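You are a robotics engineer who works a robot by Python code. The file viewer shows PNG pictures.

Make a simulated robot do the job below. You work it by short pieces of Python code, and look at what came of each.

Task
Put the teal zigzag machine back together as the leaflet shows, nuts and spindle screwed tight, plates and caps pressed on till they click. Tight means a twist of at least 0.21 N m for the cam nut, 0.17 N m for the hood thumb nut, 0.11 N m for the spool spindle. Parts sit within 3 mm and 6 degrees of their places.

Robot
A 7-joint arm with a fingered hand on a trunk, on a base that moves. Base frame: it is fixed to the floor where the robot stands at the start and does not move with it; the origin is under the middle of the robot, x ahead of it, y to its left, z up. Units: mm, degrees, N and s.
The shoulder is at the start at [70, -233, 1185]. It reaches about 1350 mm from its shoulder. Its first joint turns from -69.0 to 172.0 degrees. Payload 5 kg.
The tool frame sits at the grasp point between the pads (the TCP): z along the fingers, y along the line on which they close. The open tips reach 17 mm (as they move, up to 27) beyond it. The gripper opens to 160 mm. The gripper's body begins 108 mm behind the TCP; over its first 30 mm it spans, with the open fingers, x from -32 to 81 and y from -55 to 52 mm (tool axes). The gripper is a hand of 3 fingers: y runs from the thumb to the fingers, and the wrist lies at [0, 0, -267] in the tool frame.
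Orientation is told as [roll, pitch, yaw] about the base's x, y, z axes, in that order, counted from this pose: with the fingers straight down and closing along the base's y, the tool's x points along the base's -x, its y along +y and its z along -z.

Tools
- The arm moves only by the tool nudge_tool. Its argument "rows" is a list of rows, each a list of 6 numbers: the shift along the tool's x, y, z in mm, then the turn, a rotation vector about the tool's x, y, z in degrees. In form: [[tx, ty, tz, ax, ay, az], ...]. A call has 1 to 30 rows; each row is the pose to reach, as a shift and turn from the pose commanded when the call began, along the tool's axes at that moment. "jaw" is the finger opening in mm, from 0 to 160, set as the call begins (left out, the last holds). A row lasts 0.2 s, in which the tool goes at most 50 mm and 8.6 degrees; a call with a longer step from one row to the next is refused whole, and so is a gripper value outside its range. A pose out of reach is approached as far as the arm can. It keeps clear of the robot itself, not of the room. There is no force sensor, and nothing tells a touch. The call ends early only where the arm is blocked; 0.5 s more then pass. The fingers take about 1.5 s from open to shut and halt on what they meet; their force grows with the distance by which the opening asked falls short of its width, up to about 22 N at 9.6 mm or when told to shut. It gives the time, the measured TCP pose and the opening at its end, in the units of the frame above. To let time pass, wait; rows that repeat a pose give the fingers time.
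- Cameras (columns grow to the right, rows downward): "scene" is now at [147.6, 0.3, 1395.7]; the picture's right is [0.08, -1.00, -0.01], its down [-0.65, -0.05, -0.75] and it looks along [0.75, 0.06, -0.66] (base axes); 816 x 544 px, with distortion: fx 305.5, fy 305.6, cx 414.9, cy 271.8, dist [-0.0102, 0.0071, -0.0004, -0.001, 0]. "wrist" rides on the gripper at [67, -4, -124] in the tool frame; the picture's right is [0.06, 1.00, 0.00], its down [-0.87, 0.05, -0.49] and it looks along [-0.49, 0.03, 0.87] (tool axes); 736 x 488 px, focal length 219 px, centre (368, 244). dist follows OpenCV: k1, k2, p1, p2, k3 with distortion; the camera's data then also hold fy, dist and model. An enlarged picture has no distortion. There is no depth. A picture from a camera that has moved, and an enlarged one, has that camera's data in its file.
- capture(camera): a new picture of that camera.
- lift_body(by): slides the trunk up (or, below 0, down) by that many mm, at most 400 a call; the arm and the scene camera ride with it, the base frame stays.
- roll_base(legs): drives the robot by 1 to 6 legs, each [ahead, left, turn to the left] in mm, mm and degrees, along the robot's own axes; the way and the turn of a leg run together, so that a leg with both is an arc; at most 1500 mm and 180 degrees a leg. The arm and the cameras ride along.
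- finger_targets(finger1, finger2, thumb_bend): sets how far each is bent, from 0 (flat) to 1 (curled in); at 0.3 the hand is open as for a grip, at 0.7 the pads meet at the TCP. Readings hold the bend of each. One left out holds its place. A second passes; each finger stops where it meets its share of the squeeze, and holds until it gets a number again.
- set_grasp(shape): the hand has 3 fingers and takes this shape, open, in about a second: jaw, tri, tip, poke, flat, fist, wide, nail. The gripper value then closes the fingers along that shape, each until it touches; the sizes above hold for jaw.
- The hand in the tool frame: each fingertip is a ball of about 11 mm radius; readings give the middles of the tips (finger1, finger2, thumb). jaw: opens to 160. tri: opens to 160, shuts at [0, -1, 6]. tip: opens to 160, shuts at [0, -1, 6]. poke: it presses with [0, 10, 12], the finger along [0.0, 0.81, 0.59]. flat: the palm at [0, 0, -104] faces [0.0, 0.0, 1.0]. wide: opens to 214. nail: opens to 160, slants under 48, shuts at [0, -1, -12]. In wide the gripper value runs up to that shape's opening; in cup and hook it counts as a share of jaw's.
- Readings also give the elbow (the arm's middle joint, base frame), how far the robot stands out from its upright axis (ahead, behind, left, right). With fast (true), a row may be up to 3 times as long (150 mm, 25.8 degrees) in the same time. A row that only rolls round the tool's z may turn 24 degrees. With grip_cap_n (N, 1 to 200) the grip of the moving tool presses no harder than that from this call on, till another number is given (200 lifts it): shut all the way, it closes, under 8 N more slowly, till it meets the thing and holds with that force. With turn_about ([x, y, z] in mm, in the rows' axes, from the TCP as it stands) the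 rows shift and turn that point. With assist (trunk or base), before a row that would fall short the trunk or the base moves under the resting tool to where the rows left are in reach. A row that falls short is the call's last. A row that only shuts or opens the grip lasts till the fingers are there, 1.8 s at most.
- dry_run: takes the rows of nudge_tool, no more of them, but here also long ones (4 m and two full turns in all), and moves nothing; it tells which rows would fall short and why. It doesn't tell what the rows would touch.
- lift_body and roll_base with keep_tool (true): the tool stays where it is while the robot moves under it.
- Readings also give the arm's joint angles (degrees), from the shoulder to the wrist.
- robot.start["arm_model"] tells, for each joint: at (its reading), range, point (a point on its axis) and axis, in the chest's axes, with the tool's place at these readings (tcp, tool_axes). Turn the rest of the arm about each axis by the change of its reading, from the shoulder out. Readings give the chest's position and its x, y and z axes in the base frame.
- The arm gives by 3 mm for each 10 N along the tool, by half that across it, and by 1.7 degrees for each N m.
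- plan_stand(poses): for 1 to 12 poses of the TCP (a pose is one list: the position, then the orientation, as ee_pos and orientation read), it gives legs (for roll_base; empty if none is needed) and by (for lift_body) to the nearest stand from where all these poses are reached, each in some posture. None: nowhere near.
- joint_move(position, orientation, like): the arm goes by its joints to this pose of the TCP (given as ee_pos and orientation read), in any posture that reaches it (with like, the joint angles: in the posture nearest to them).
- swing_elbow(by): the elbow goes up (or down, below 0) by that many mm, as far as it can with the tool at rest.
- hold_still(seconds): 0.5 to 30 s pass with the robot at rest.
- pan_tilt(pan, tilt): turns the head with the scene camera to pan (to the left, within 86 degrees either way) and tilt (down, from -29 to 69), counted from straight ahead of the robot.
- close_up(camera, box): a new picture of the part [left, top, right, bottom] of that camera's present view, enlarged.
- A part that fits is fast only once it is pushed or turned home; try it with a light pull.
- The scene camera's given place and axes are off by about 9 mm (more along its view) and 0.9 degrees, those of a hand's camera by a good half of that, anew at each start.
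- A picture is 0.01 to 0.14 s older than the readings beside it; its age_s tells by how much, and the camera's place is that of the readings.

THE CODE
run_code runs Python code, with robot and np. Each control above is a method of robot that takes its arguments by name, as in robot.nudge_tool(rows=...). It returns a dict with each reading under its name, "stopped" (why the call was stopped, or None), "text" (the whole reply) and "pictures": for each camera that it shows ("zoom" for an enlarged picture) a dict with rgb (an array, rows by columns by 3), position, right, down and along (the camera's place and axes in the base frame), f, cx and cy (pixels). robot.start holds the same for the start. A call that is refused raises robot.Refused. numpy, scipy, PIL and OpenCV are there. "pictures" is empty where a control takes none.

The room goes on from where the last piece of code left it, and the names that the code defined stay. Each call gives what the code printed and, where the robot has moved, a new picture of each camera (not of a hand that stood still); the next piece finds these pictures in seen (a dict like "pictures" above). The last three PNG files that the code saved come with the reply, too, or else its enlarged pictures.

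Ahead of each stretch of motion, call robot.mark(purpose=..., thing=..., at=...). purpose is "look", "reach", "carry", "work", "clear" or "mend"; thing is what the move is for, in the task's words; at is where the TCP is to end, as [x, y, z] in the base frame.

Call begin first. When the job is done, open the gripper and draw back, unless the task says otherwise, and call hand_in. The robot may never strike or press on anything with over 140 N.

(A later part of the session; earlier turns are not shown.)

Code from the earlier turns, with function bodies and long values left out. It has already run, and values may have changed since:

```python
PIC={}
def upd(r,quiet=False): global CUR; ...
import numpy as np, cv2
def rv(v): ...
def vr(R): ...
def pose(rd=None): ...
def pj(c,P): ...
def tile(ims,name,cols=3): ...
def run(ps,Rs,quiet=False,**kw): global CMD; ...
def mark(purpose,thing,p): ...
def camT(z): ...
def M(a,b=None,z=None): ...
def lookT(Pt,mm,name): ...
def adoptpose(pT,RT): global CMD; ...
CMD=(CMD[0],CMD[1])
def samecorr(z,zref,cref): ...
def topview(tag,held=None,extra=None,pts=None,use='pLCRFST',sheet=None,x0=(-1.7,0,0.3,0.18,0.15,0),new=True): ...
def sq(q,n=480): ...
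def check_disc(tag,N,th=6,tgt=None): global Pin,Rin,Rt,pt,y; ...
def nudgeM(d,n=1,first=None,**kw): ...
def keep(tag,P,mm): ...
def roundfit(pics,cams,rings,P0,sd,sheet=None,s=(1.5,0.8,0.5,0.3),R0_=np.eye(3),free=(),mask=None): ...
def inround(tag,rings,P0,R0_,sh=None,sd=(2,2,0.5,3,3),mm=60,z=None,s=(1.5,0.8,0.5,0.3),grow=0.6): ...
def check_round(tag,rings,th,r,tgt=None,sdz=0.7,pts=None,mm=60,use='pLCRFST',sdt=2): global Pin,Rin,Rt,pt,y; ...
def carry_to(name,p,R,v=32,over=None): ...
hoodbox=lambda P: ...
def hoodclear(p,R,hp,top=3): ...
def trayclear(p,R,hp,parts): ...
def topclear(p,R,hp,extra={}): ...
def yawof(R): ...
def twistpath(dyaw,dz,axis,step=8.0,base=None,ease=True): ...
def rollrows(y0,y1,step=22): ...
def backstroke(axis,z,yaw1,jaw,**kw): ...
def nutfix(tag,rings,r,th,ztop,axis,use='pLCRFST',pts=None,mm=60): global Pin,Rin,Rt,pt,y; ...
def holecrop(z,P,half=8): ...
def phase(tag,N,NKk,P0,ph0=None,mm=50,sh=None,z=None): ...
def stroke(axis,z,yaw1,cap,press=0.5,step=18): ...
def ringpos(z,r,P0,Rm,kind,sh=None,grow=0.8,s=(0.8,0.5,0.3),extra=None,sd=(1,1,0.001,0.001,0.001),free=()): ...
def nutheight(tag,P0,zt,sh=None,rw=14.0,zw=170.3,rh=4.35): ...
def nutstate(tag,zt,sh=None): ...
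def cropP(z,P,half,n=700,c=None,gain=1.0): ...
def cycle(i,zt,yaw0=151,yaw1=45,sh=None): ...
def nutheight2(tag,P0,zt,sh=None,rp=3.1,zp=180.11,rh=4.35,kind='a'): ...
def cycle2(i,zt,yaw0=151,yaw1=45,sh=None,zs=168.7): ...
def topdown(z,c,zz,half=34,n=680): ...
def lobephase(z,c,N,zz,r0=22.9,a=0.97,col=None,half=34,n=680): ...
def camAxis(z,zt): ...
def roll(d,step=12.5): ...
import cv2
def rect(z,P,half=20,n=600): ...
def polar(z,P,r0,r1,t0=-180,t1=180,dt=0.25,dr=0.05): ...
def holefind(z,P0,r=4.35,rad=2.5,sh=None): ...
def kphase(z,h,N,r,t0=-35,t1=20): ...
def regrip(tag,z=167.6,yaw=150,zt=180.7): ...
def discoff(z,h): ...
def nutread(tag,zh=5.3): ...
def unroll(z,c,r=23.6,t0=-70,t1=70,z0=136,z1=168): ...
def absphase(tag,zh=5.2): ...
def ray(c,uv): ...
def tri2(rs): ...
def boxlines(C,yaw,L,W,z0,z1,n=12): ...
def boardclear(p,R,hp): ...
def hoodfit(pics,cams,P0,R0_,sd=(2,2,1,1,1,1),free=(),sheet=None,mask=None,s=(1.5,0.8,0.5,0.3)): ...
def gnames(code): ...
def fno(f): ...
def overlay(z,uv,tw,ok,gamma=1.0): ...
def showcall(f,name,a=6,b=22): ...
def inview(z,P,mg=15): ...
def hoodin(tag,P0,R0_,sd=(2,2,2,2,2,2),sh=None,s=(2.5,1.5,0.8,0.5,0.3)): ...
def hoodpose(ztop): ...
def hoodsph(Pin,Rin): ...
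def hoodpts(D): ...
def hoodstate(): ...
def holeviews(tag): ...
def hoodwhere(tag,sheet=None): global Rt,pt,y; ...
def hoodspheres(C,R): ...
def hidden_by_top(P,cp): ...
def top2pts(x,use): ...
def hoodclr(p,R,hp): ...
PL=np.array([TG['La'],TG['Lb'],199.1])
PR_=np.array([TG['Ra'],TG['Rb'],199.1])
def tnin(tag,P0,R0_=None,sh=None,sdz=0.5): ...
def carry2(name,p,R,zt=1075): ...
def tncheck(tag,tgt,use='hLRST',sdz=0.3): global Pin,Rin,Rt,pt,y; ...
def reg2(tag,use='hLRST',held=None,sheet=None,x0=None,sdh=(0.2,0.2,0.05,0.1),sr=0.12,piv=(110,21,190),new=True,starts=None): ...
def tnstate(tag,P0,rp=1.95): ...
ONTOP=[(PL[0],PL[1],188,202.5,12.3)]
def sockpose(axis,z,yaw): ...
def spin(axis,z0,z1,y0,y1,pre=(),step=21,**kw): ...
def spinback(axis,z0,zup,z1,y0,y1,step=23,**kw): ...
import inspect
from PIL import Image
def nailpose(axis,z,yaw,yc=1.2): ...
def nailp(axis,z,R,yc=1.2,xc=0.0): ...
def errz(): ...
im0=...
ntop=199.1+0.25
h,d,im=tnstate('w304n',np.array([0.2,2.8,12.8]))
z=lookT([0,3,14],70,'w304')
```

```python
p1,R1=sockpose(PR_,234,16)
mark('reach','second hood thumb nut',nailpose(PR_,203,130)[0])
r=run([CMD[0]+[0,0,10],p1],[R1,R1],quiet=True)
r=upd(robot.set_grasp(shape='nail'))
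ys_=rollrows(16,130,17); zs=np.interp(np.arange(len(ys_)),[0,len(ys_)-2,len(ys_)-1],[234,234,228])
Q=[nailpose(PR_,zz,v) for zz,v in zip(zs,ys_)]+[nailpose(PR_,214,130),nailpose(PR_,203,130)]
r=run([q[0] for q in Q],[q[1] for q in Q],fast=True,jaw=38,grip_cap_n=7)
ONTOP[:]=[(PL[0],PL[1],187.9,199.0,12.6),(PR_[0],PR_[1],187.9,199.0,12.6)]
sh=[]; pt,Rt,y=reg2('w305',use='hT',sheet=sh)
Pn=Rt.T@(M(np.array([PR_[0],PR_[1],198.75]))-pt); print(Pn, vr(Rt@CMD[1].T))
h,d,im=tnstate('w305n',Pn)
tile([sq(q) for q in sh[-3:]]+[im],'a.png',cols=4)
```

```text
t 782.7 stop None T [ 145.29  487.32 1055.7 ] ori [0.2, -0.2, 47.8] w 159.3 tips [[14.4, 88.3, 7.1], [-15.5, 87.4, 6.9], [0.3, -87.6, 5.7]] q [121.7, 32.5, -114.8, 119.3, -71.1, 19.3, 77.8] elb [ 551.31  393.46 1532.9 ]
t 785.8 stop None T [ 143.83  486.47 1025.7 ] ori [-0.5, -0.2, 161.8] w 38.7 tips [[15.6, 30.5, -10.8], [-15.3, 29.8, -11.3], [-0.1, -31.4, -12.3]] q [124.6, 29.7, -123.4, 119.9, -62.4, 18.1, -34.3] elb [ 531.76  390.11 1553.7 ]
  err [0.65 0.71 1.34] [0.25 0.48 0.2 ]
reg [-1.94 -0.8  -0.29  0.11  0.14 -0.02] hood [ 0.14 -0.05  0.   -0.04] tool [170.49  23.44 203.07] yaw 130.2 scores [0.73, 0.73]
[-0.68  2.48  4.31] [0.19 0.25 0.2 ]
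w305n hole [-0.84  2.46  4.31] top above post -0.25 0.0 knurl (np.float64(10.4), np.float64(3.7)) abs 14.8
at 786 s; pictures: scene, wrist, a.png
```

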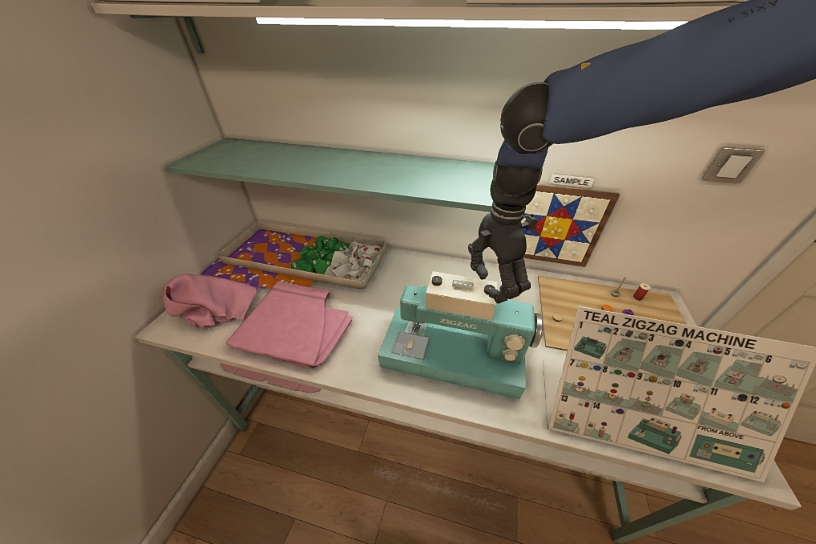

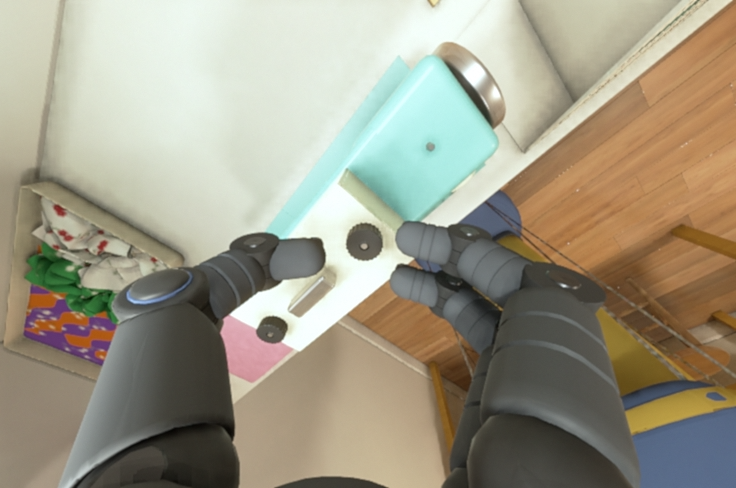

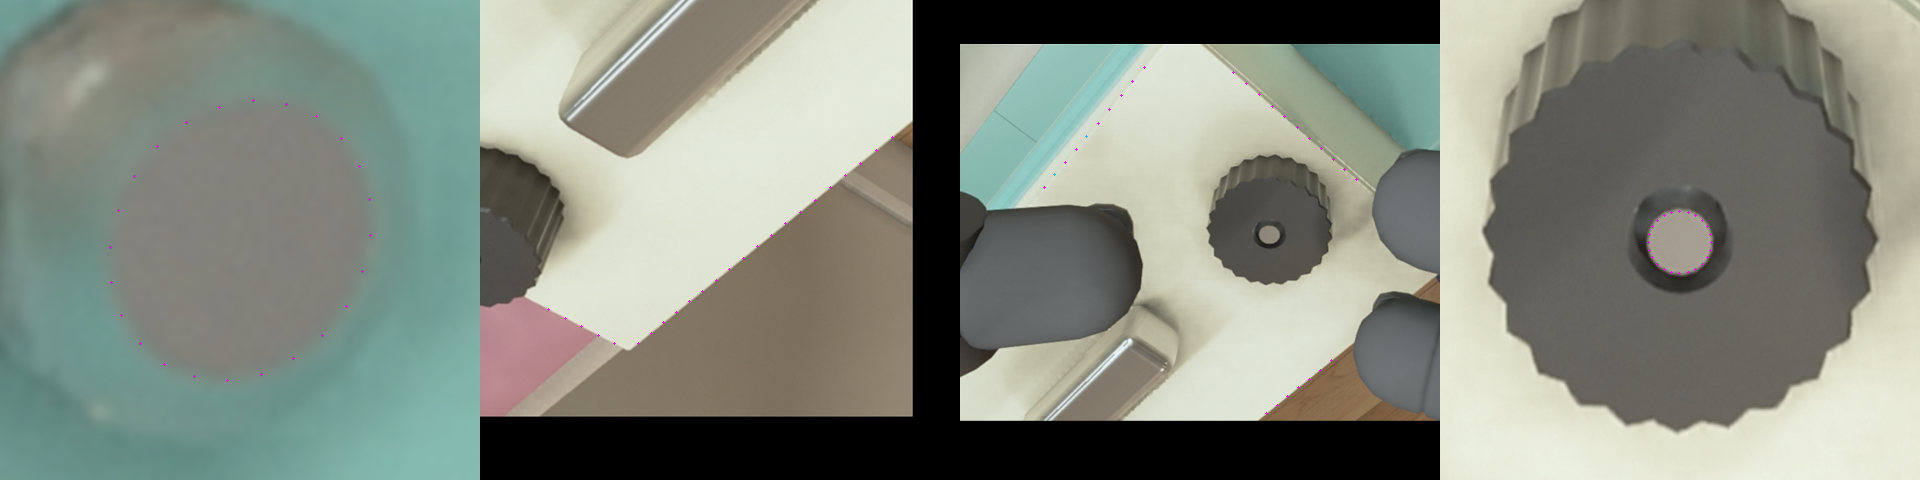

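```python
adoptpose(pt,Rt); Rk=CMD[1]
Pk=lambda z_: nailp(PR_,z_,Rk,yc=1.2,xc=-0.25)
mark('reach','second hood thumb nut',Pk(187.2))
r=run([Pk(195),Pk(189.3),Pk(187.2)],[Rk]*3)
r=run([CMD[0]],[Rk],jaw=0,grip_cap_n=7)
h,d,im0=tnstate('w306n',np.array([0,1.0,-11.0]))
if np.hypot(h[0],h[1]-0.8)<2.2:
    mark('work','second hood thumb nut',CMD[0])
    P0_=CMD[0]+Rk@np.array([0.5*h[0],0.5*(h[1]-0.8),0.6])
    r=run([P0_]*4,[Rk@rv(np.array([0,0,v])) for v in (0,5,15,25)],jaw=0,grip_cap_n=200)
    h,d,im=tnstate('w307n',h)
z=lookT([0,1,-8],70,'w307'); tile([im0,im,sq(z['rgb'])],'a.png',cols=3)
```

```text
t 786.9 stop None T [ 144.31  485.35 1008.7 ] ori [-0.5, -0.2, 161.8] w 38.7 tips [[15.6, 30.5, -10.8], [-15.3, 29.8, -11.3], [-0.1, -31.4, -12.3]] q [123.3, 29.7, -123.7, 120.1, -62.0, 16.6, -34.2] elb [ 531.33  396.48 1547.3 ]
  err [ 0.95 -0.57  0.14] [ 0.06  0.23 -0.  ]
t 788.4 stop None T [ 144.45  485.38 1008.3 ] ori [-0.5, -0.2, 161.8] w 14.4 tips [[15.0, 16.2, -12.4], [-15.8, 16.9, -12.3], [0.2, -20.6, -13.2]] q [123.3, 29.7, -123.7, 120.1, -62.0, 16.5, -34.2] elb [ 531.33  396.48 1547.3 ]
  err [ 1.09 -0.54 -0.26] [ 0.06  0.23 -0.  ]
w306n hole [ -1.35   1.05 -11.  ] top above post -0.3 0.0 knurl (np.float64(11.6), np.float64(2.5)) abs 13.6
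t 789.7 stop None T [ 144.5   486.41 1009.3 ] ori [-0.3, -0.2, 136.9] w 11.8 tips [[14.7, 14.3, -11.6], [-14.9, 16.0, -10.1], [0.4, -20.5, -13.4]] q [122.1, 30.2, -121.8, 119.9, -64.0, 16.3, -9.6] elb [ 533.07  400.45 1537.  ]
  err [1.57 1.02 1.34] [0.04 0.03 0.1 ]
w307n hole [ -1.39   0.98 -11.  ] top above post -0.35 0.0 knurl (np.float64(7.1), np.float64(4.9)) abs 8.2
at 790 s; pictures: scene, wrist, a.png
```

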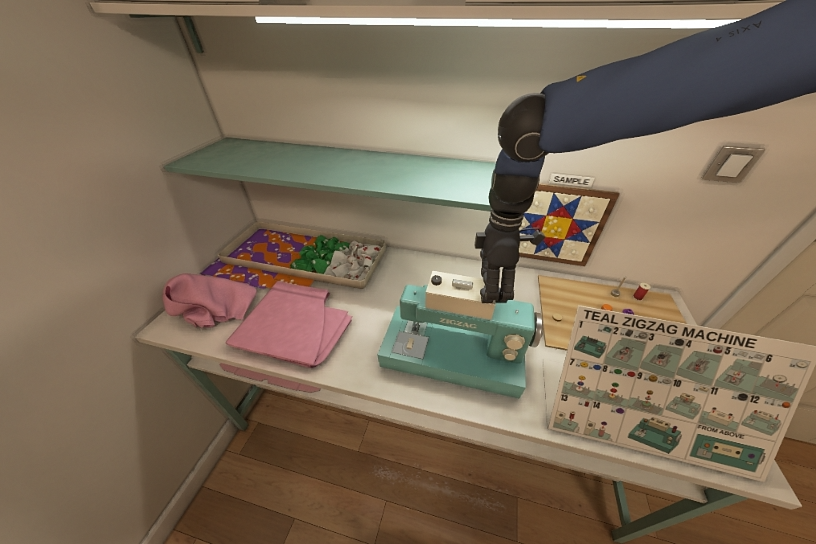

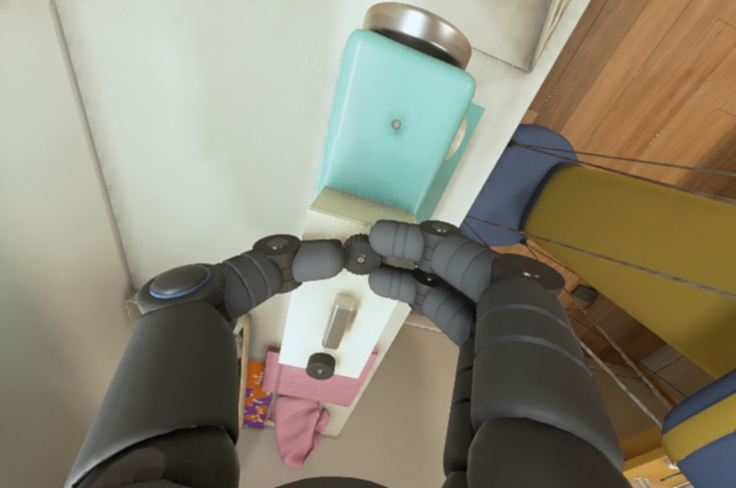

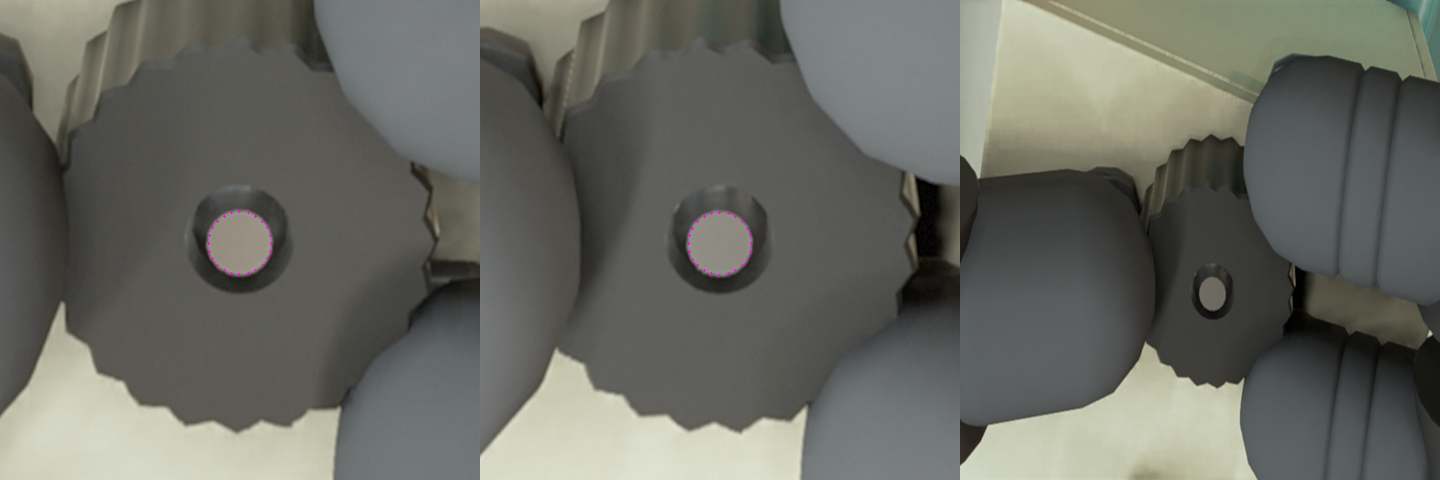

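```python
r=roll(20,step=10)
h,d,im=tnstate('w308n',h)
z=lookT([0,1,-8],70,'w308'); tile([im,sq(z['rgb'])],'a.png',cols=2)
```

```text
t 790.4 stop None T [ 144.26  485.26 1009.8 ] ori [-0.3, -0.1, 117.3] w 11.6 tips [[15.0, 14.0, -11.8], [-15.2, 16.3, -13.1], [0.0, -18.8, -14.4]] q [121.1, 30.7, -120.4, 119.9, -65.5, 15.9, 9.9] elb [ 535.53  402.35 1530.4 ]
  err [ 1.34 -0.13  1.84] [ 0.12 -0.17  0.5 ]
w308n hole [ -1.54   0.85 -11.  ] top above post -0.35 0.0 knurl (np.float64(1.2), np.float64(9.5)) abs 9.5
at 790 s; pictures: scene, wrist, a.png
```

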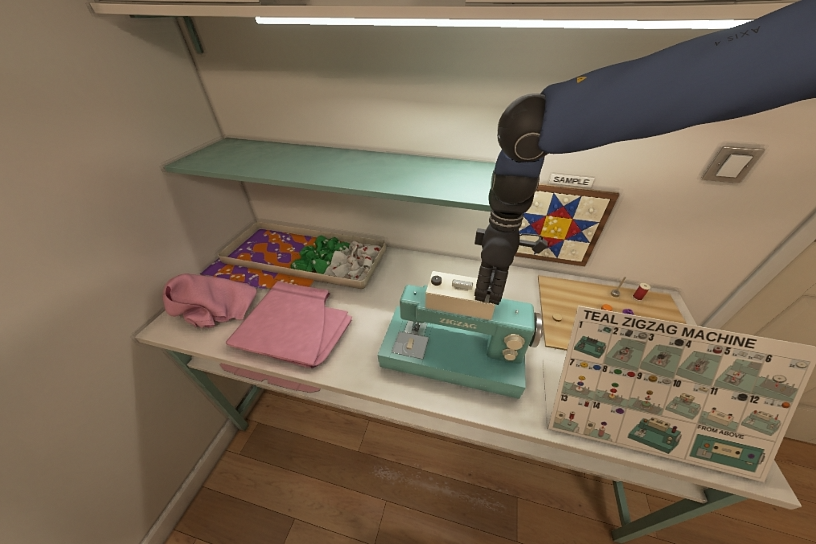

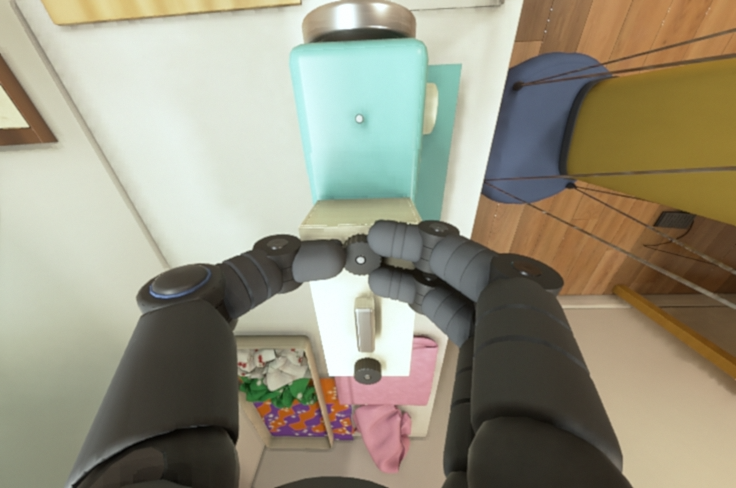

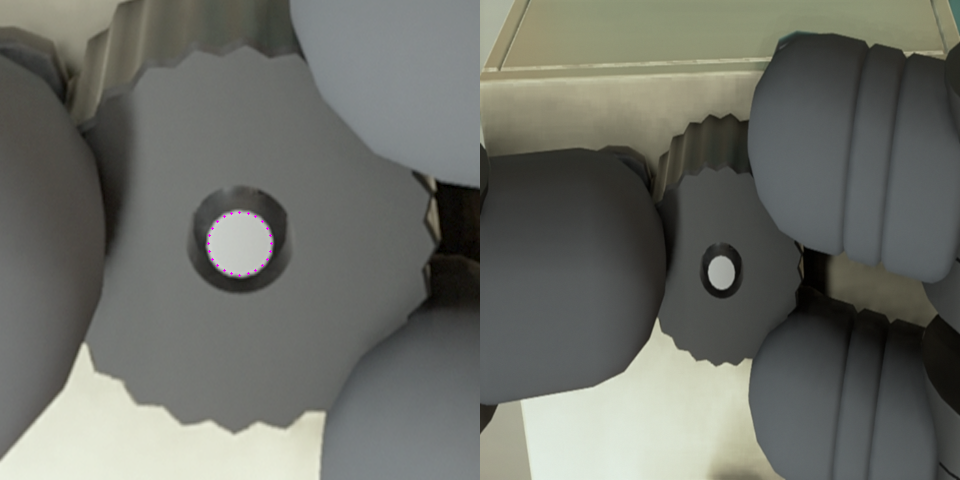

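```python
r=roll(10)
h,d,im=tnstate('w309n',h)
z=lookT([0,1,-8],70,'w309'); tile([im,sq(z['rgb'])],'a.png',cols=2)
```

```text
t 790.9 stop None T [ 144.48  485.24 1009.8 ] ori [0.1, 0.0, 107.3] w 11.5 tips [[15.0, 14.0, -11.8], [-14.7, 16.0, -10.5], [0.0, -18.8, -14.4]] q [120.9, 30.8, -120.0, 119.6, -66.0, 16.3, 19.6] elb [ 536.49  404.1  1526.2 ]
  err [ 1.56 -0.15  1.84] [-0.29 -0.22  0.5 ]
w309n hole [ -1.65   1.04 -11.  ] top above post -0.4 0.0 knurl (np.float64(12.5), np.float64(9.1)) abs 3.2
at 791 s; pictures: scene, wrist, a.png
```

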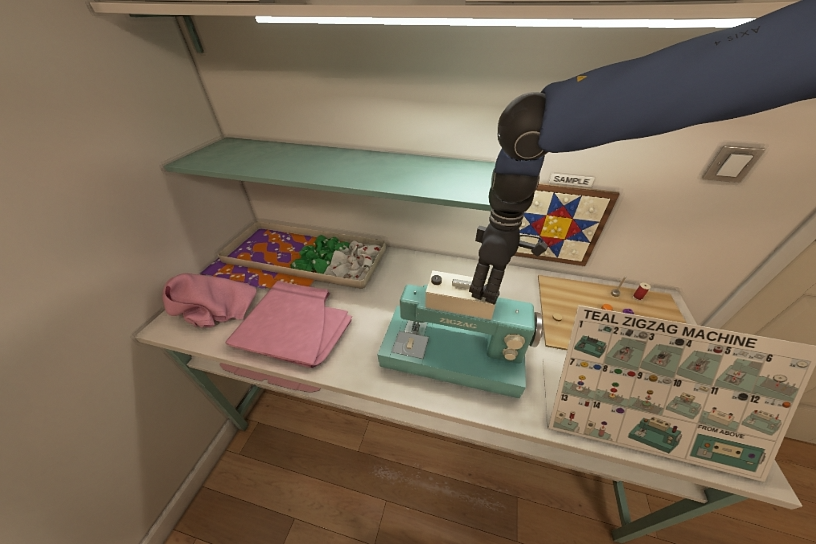

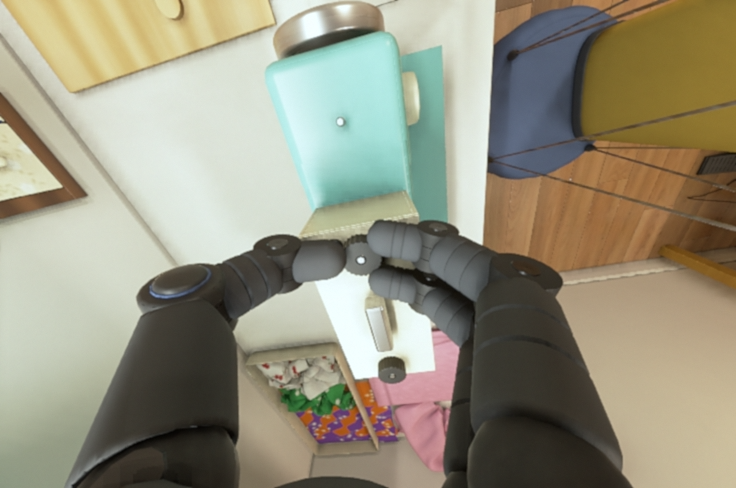

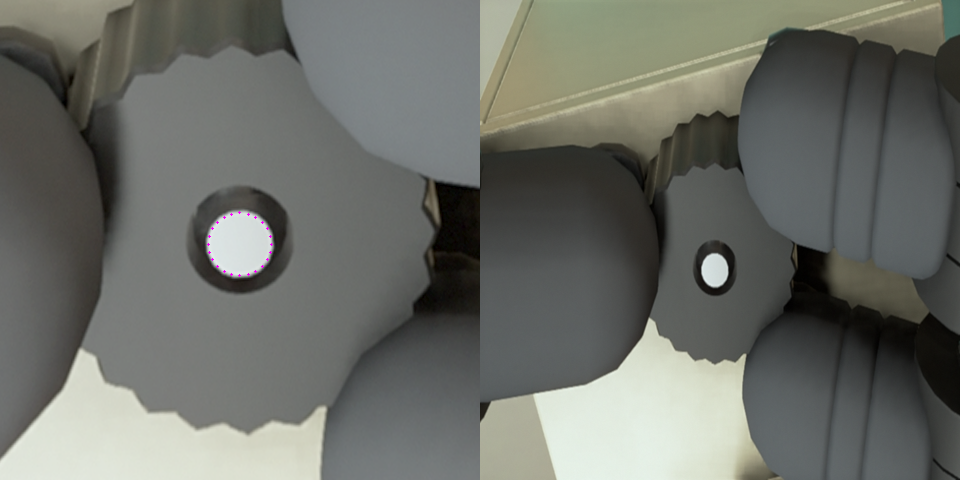

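```python
def silphase(tag,z0):
    z=PIC[tag]; h=holefind(z,np.array([0,1.0,z0]),r=3.36,rad=3); c=camT(z)
    g=cv2.GaussianBlur(z['rgb'].astype(np.float32),(0,0),0.8).sum(2)
    t=np.radians(np.arange(158,215,0.25)); rr=np.arange(10.5,13.6,0.03)
    P=h+np.stack([np.outer(rr,np.cos(t)),np.outer(rr,np.sin(t)),np.zeros((len(rr),len(t)))],-1)
    uv=pj(c,P.reshape(-1,3)).reshape(len(rr),len(t),2).astype(np.float32); v=cv2.remap(g,uv[...,0],uv[...,1],cv2.INTER_LINEAR)
    e=rr[np.argmax(np.gradient(v,axis=0),0)]; ok=np.abs(e-np.median(e))<0.7
    A=np.c_[np.ones_like(t),t,np.cos(24*t),np.sin(24*t)][ok]; x_=np.linalg.lstsq(A,e[ok],rcond=None)[0]
    ph_=np.degrees(np.arctan2(x_[3],x_[2]))/24%15; yw=yawof(pose(z['rd'])[1])
    return round(ph_,1),round((yw-ph_)%15,1),round(np.hypot(x_[2],x_[3]),2),round(yw,1)
for t_,z0 in (('w285n',5.06),('w286n',-10.5),('w288n',-11),('w289n',-10.5),('w290n',-10.5),('w305n',4.3),('w306n',-11.5),('w307n',-11),('w308n',-11),('w309n',-11)):
    print(t_,silphase(t_,z0))
Image.fromarray(PIC['w309n']['rgb']).save('a.png')
```

```text
w285n (np.float64(10.2), np.float64(4.6), np.float64(0.27), np.float64(119.8))
w286n (np.float64(10.7), np.float64(4.1), np.float64(0.25), np.float64(119.8))
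w288n (np.float64(10.2), np.float64(4.5), np.float64(0.23), np.float64(119.7))
w289n (np.float64(1.5), np.float64(4.1), np.float64(0.28), np.float64(110.6))
w290n (np.float64(7.4), np.float64(8.2), np.float64(0.26), np.float64(90.6))
w305n (np.float64(0.9), np.float64(9.3), np.float64(0.27), np.float64(130.2))
w306n (np.float64(0.9), np.float64(9.3), np.float64(0.27), np.float64(130.2))
w307n (np.float64(9.4), np.float64(5.9), np.float64(0.28), np.float64(105.3))
w308n (np.float64(1.8), np.float64(8.9), np.float64(0.29), np.float64(85.7))
w309n (np.float64(12.8), np.float64(2.9), np.float64(0.28), np.float64(75.7))
at 791 s; pictures: a.png
```

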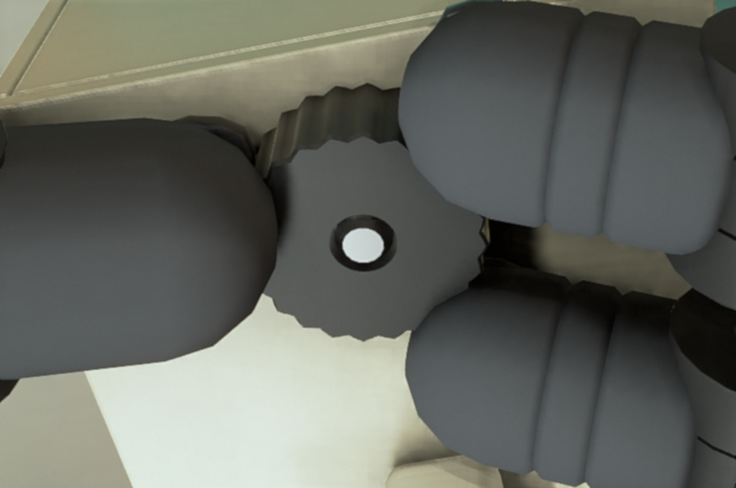

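```python
r=roll(12,step=6)
h,d,im=tnstate('w310n',h); print(silphase('w310n',-11))
z=lookT([0,1,-8],70,'w310'); tile([im,sq(z['rgb'])],'a.png',cols=2)
```

```text
t 791.6 stop None T [ 145.57  484.34 1011.  ] ori [-0.1, -0.2, 95.4] w 11.5 tips [[15.9, 12.9, -12.0], [-15.0, 17.0, -11.1], [0.0, -18.8, -14.4]] q [120.3, 31.1, -119.3, 119.8, -66.5, 15.6, 31.4] elb [ 537.57  405.67 1523.3 ]
  err [ 2.65 -1.05  3.04] [-0.01 -0.11  0.6 ]
w310n hole [ -1.97   1.13 -11.  ] top above post -0.4 0.0 knurl (np.float64(7.2), np.float64(14.8)) abs 11.6
(np.float64(8.1), np.float64(10.7), np.float64(0.27), np.float64(63.8))
at 792 s; pictures: scene, wrist, a.png
```

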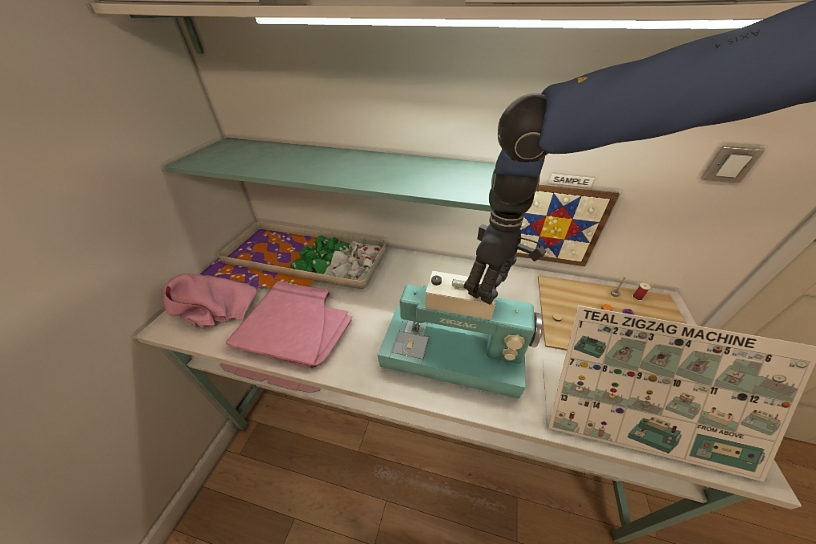

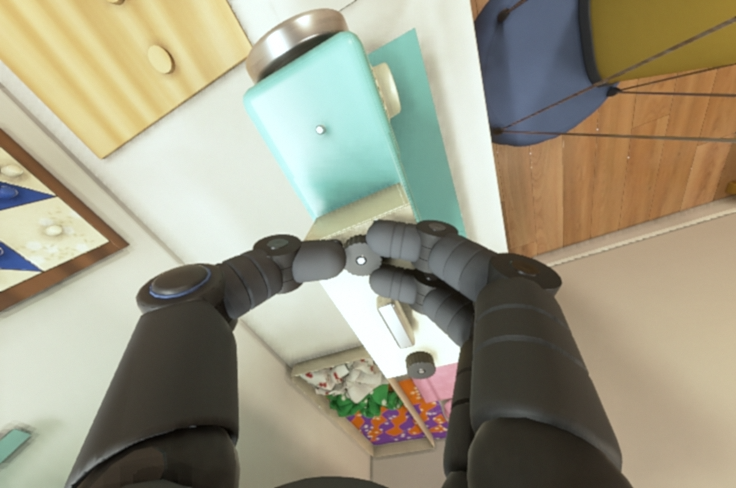

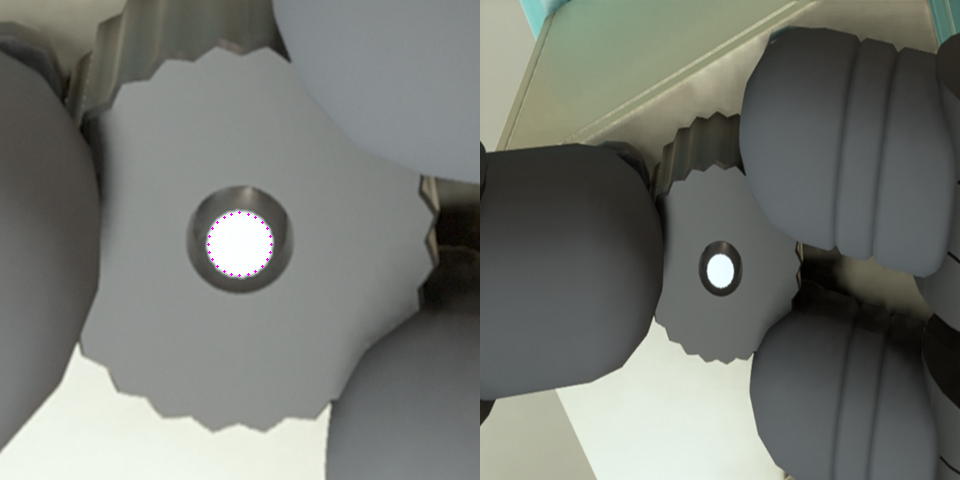

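```python
sh=[]; pt,Rt,y=reg2('w311',use='hT',sheet=sh); print('cmd yaw',yawof(CMD[1]))
Rk0=Rk
P0_=nailp(PR_,187.6,Rk0,yc=1.0,xc=0.6)
Rb=lambda v: Rk0@rv(np.array([0,0,v]))   # v = clockwise degrees from yaw 130.2
Pb=lambda v,z_: nailp(PR_,z_,Rb(v),yc=1.0,xc=0.9)
mark('work','second hood thumb nut',Pb(10,187.0))
r=run([CMD[0]+[0,0,1.0]],[CMD[1]],jaw=32,grip_cap_n=7)
r=run([Pb(v,z_) for v,z_ in ((59,188.6),(42,188.6),(25,188.3),(10,187.6),(10,187.0))],[Rb(v) for v in (59,42,25,10,10)],fast=True)
h,d,im0=tnstate('w312n',np.array([0,1.0,-11.4])); print(silphase('w312n',-11.4))
sh=[]; pt,Rt,y=reg2('w312',use='hT',sheet=sh); print('cmd yaw',yawof(CMD[1]))
z=lookT([0,1,-8],70,'w312z'); tile([im0,sq(z['rgb'])],'a.png',cols=2)
```

```text
reg [-1.4  -0.11 -0.11  0.19  0.23 -0.09] hood [ 0.27 -0.13 -0.   -0.09] tool [173.32  21.32 187.21] yaw 63.91 scores [0.9, 0.9]
cmd yaw 63.201555504314626
t 792.9 stop None T [ 141.15  485.18 1009.4 ] ori [0.0, -0.3, 94.9] w 31.8 tips [[14.4, 26.5, -12.1], [-15.2, 26.3, -11.7], [0.0, -28.4, -13.1]] q [120.3, 31.0, -119.2, 119.8, -66.4, 15.7, 32.1] elb [ 535.04  405.94 1520.5 ]
  err [-1.77 -0.21  0.44] [-0.06  0.02  0.1 ]
t 794.3 stop None T [ 140.73  485.44 1009.5 ] ori [-0.1, -0.2, 151.9] w 31.4 tips [[15.3, 26.5, -11.7], [-15.2, 26.3, -11.7], [0.0, -28.4, -13.1]] q [122.6, 29.7, -122.7, 119.8, -63.1, 16.7, -24.4] elb [ 526.13  399.09 1541.1 ]
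  err [-1.93  0.19  1.14] [-0.21 -0.02  0.1 ]
w312n hole [  0.89   1.8  -11.4 ] top above post -0.35 0.0 knurl (np.float64(0.7), np.float64(2.4)) abs 14.6
(np.float64(3.9), np.float64(11.4), np.float64(0.26), np.float64(120.3))
reg [-1.52 -0.21  2.16 -0.    0.01 -0.14] hood [ 0.64 -0.09  0.   -0.07] tool [169.97  21.99 186.81] yaw 120.25 scores [0.79, 0.79]
cmd yaw 120.2016843344336
at 794 s; pictures: scene, wrist, a.png
```

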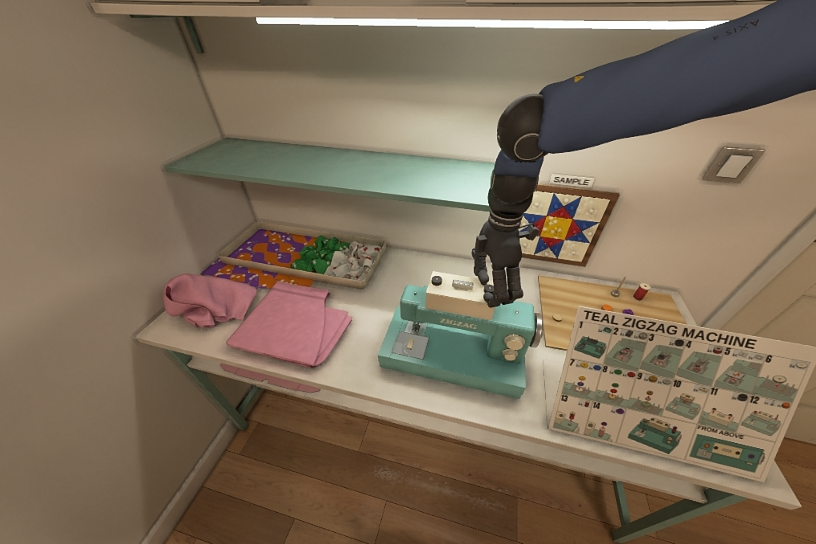

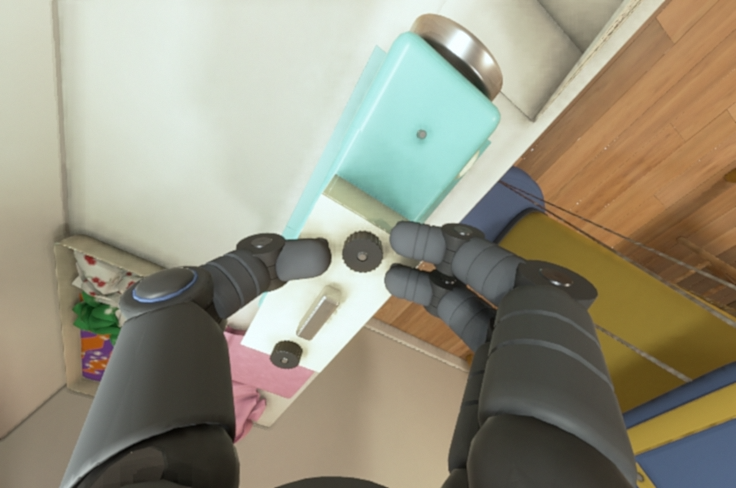

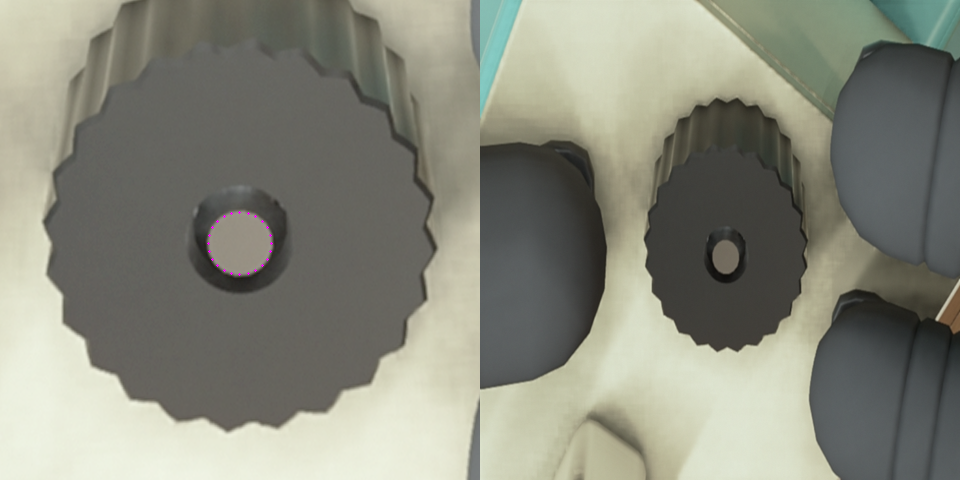

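```python
Rk=CMD[1]; P0_=CMD[0]+Rk@np.array([0.6,0.7,0.3])
r=run([P0_],[Rk],jaw=0,grip_cap_n=200)
r=run([P0_]*3,[Rk@rv(np.array([0,0,v])) for v in (5,14,22)])
h,d,im=tnstate('w313n',np.array([0,1.0,-11.2])); print(silphase('w313n',-11.2))
sh=[]; pt,Rt,y=reg2('w313',use='hT',sheet=sh); print('cmd yaw',yawof(CMD[1]))
z=lookT([0,1,-8],70,'w313z'); tile([im,sq(z['rgb'])],'a.png',cols=2)
```

```text
t 796.0 stop None T [ 144.25  484.09 1008.6 ] ori [0.0, -0.2, 151.7] w 11.9 tips [[15.1, 14.8, -12.9], [-14.6, 13.9, -11.8], [0.2, -19.2, -14.3]] q [122.6, 29.8, -122.7, 119.9, -63.2, 16.7, -24.2] elb [ 527.65  398.51 1540.5 ]
  err [ 0.71 -0.85  0.54] [-0.29 -0.07 -0.1 ]
t 797.1 stop None T [ 145.1  485.1 1009.9] ori [-0.1, -0.1, 129.9] w 9.4 tips [[15.2, 12.0, -11.5], [-14.3, 15.0, -10.5], [-0.2, -20.5, -12.6]] q [121.6, 30.4, -121.2, 119.9, -64.7, 16.3, -2.7] elb [ 533.4  400.6 1535.2]
  err [1.57 0.15 1.84] [-0.11 -0.13  0.1 ]
w313n hole [ -1.22   0.59 -11.2 ] top above post -0.4 0.0 knurl (np.float64(13.3), np.float64(6.6)) abs 10.0
(np.float64(13.7), np.float64(9.6), np.float64(0.27), np.float64(98.3))
reg [-0.83 -0.8   0.54  0.07  0.19 -0.14] hood [ 0.28 -0.02  0.   -0.02] tool [172.34  21.72 187.27] yaw 98.29 scores [0.85, 0.85]
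cmd yaw 98.20181711215719
at 797 s; pictures: scene, wrist, a.png
```

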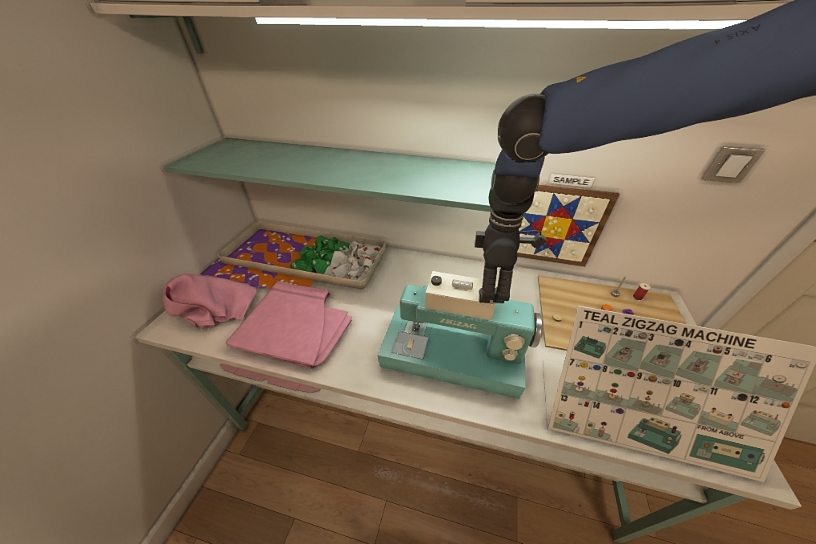

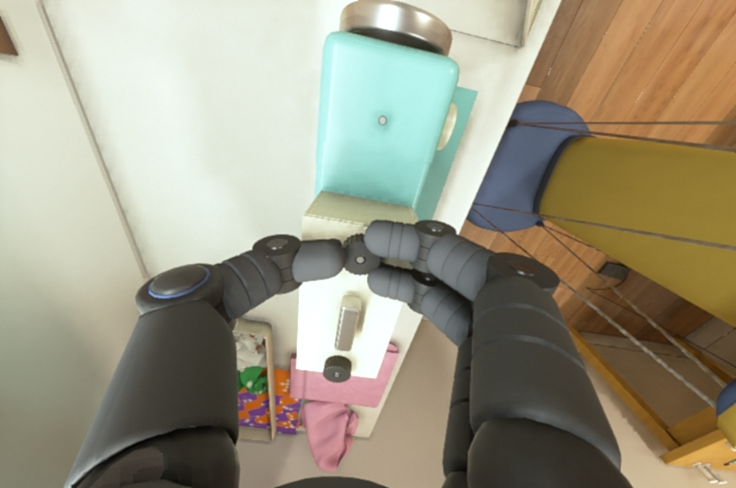

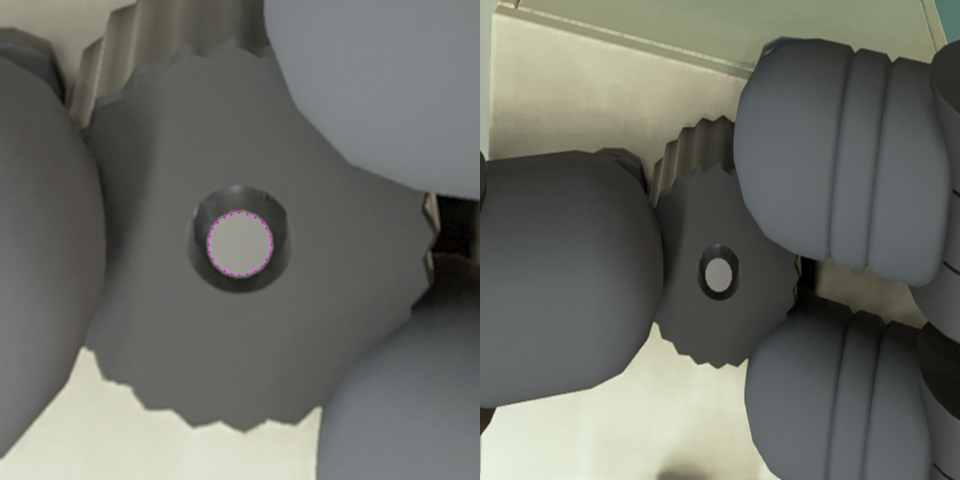

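```python
r=roll(9)
h,d,im=tnstate('w314n',np.array([-1,0.6,-11.2])); print(silphase('w314n',-11.2))
sh=[]; pt,Rt,y=reg2('w314',use='hT',sheet=sh); print('cmd yaw',yawof(CMD[1]))
z=lookT([0,1,-8],70,'w314z'); tile([im,sq(z['rgb'])],'a.png',cols=2)
```

```text
t 797.7 stop None T [ 145.54  485.06 1010.  ] ori [0.0, -0.3, 121.0] w 8.2 tips [[15.1, 10.6, -13.3], [-15.2, 15.5, -11.1], [-0.2, -20.5, -12.6]] q [121.6, 30.6, -120.8, 119.9, -64.9, 16.4, 6.1] elb [ 537.63  398.12 1529.6 ]
  err [2.01 0.11 1.94] [-0.19  0.05  0.2 ]
w314n hole [ -1.53   0.66 -11.2 ] top above post -0.4 0.0 knurl (np.float64(4.5), np.float64(8.3)) abs 9.9
(np.float64(5.5), np.float64(8.9), np.float64(0.26), np.float64(89.4))
reg [-0.89 -0.73 -0.32  0.21  0.22 -0.03] hood [ 0.27 -0.05 -0.   -0.04] tool [172.78  21.65 187.47] yaw 89.39 scores [0.87, 0.87]
cmd yaw 89.20180227816502
at 798 s; pictures: scene, wrist, a.png
```

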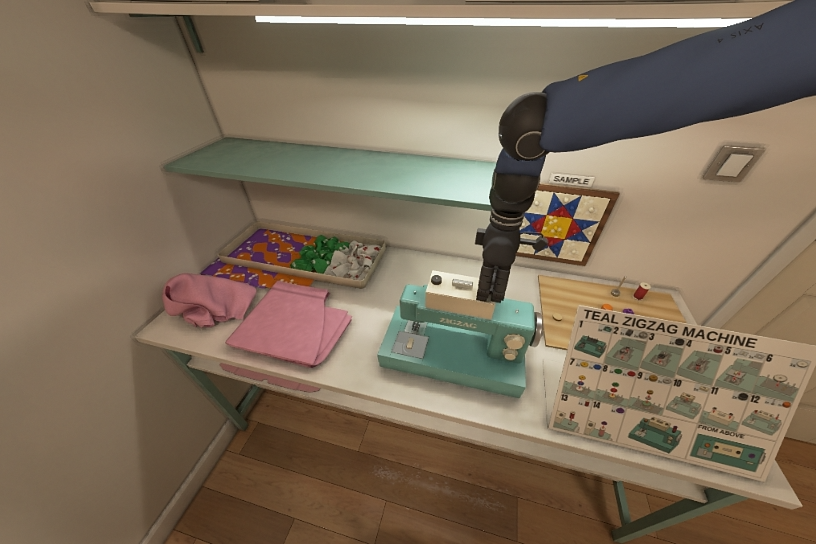

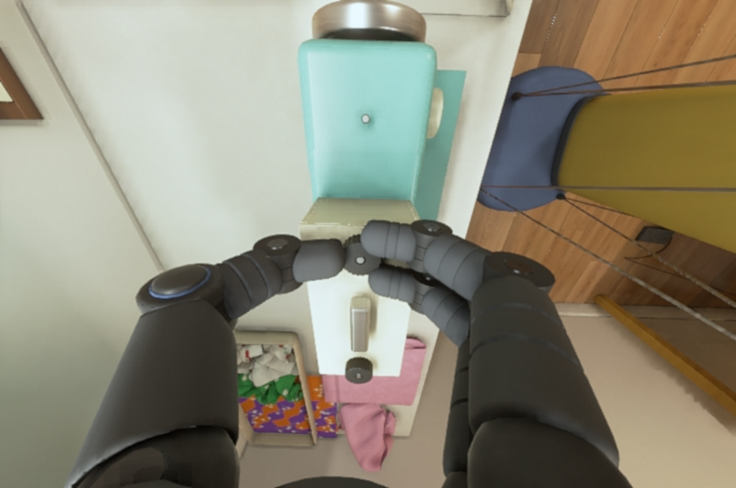

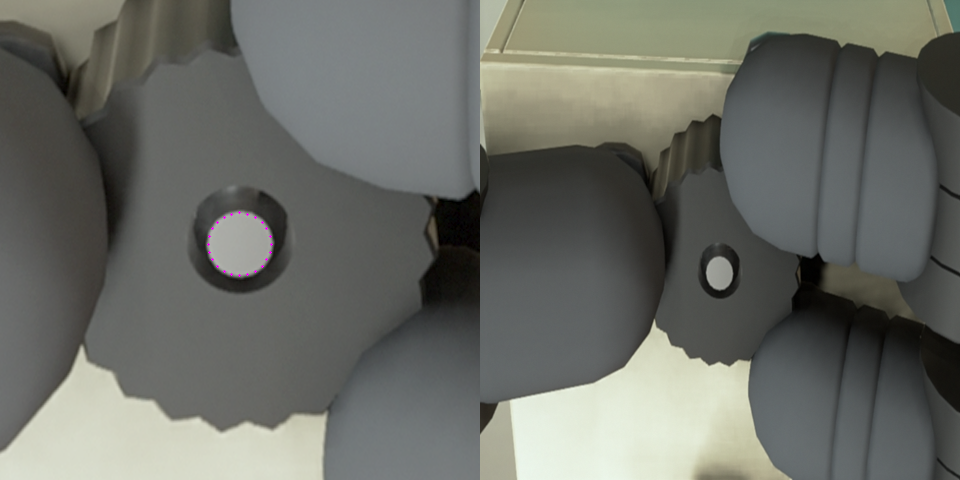

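```python
tags=['w257or','w258or','w291or','w257sp','w258sp','w257spb','w258spb','w257spt']
ims=[Image.fromarray(PIC[t_]['rgb']).resize((490,325)) for t_ in tags]
S_=Image.new('RGB',(1960,650))
for i_,im_ in enumerate(ims): S_.paste(im_,((i_%4)*490,(i_//4)*325))
S_.save('a.png')
tags=['w257so','w258so','w257pu','w258pu','w291pu']
ims=[Image.fromarray(PIC[t_]['rgb']).resize((490,325)) for t_ in tags]
S_=Image.new('RGB',(1960,650))
for i_,im_ in enumerate(ims): S_.paste(im_,((i_%4)*490,(i_//4)*325))
S_.save('b.png')
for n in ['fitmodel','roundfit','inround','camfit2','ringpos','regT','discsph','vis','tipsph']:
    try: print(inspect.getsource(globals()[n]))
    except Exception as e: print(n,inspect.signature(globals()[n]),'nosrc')
```

```text
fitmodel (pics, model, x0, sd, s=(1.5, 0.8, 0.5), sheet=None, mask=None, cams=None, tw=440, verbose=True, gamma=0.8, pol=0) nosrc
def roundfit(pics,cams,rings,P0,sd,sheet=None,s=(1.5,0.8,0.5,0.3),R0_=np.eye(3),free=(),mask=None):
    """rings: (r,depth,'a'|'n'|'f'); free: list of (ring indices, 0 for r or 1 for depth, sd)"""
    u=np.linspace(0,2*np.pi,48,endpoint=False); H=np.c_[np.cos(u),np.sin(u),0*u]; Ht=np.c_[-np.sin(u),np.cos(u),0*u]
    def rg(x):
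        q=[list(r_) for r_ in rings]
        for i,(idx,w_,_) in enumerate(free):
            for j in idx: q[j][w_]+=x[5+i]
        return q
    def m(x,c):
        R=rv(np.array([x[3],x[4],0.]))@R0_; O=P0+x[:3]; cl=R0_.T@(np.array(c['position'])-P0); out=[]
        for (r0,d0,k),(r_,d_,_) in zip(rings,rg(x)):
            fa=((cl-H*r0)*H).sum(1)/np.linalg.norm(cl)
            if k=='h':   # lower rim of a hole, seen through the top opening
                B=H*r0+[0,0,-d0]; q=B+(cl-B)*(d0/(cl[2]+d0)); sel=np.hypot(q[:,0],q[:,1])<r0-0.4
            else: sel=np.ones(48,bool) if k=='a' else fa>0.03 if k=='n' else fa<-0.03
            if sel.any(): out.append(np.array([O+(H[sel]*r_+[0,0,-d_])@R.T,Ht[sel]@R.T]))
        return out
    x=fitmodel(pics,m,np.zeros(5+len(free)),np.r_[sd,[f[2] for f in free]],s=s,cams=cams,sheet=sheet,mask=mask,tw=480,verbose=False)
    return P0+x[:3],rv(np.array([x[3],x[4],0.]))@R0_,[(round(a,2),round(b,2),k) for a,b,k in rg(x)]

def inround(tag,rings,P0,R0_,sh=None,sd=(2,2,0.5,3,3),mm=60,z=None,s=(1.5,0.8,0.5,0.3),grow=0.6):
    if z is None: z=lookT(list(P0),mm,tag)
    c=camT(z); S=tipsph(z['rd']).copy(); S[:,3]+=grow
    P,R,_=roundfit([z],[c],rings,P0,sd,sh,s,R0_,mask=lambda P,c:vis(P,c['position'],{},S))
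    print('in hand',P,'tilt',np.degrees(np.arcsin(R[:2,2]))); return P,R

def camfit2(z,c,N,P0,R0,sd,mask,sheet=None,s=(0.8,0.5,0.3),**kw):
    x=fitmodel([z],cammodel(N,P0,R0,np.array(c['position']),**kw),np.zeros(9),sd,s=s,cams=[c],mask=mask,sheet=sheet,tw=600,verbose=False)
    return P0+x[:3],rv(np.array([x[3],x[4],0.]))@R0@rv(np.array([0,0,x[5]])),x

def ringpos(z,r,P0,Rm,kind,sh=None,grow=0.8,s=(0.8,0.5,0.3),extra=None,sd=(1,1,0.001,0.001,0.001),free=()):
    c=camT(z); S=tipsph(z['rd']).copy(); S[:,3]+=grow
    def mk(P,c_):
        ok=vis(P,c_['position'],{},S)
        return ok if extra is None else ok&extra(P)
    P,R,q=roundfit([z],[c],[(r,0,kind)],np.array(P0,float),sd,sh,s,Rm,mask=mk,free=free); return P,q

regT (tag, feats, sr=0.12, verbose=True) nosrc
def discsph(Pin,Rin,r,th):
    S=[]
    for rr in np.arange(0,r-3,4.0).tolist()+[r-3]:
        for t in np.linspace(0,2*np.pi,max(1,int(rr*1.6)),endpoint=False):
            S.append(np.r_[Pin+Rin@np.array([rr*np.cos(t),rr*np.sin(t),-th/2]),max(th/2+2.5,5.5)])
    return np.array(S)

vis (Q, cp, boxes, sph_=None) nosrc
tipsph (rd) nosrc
at 798 s; pictures: a.png, b.png
```

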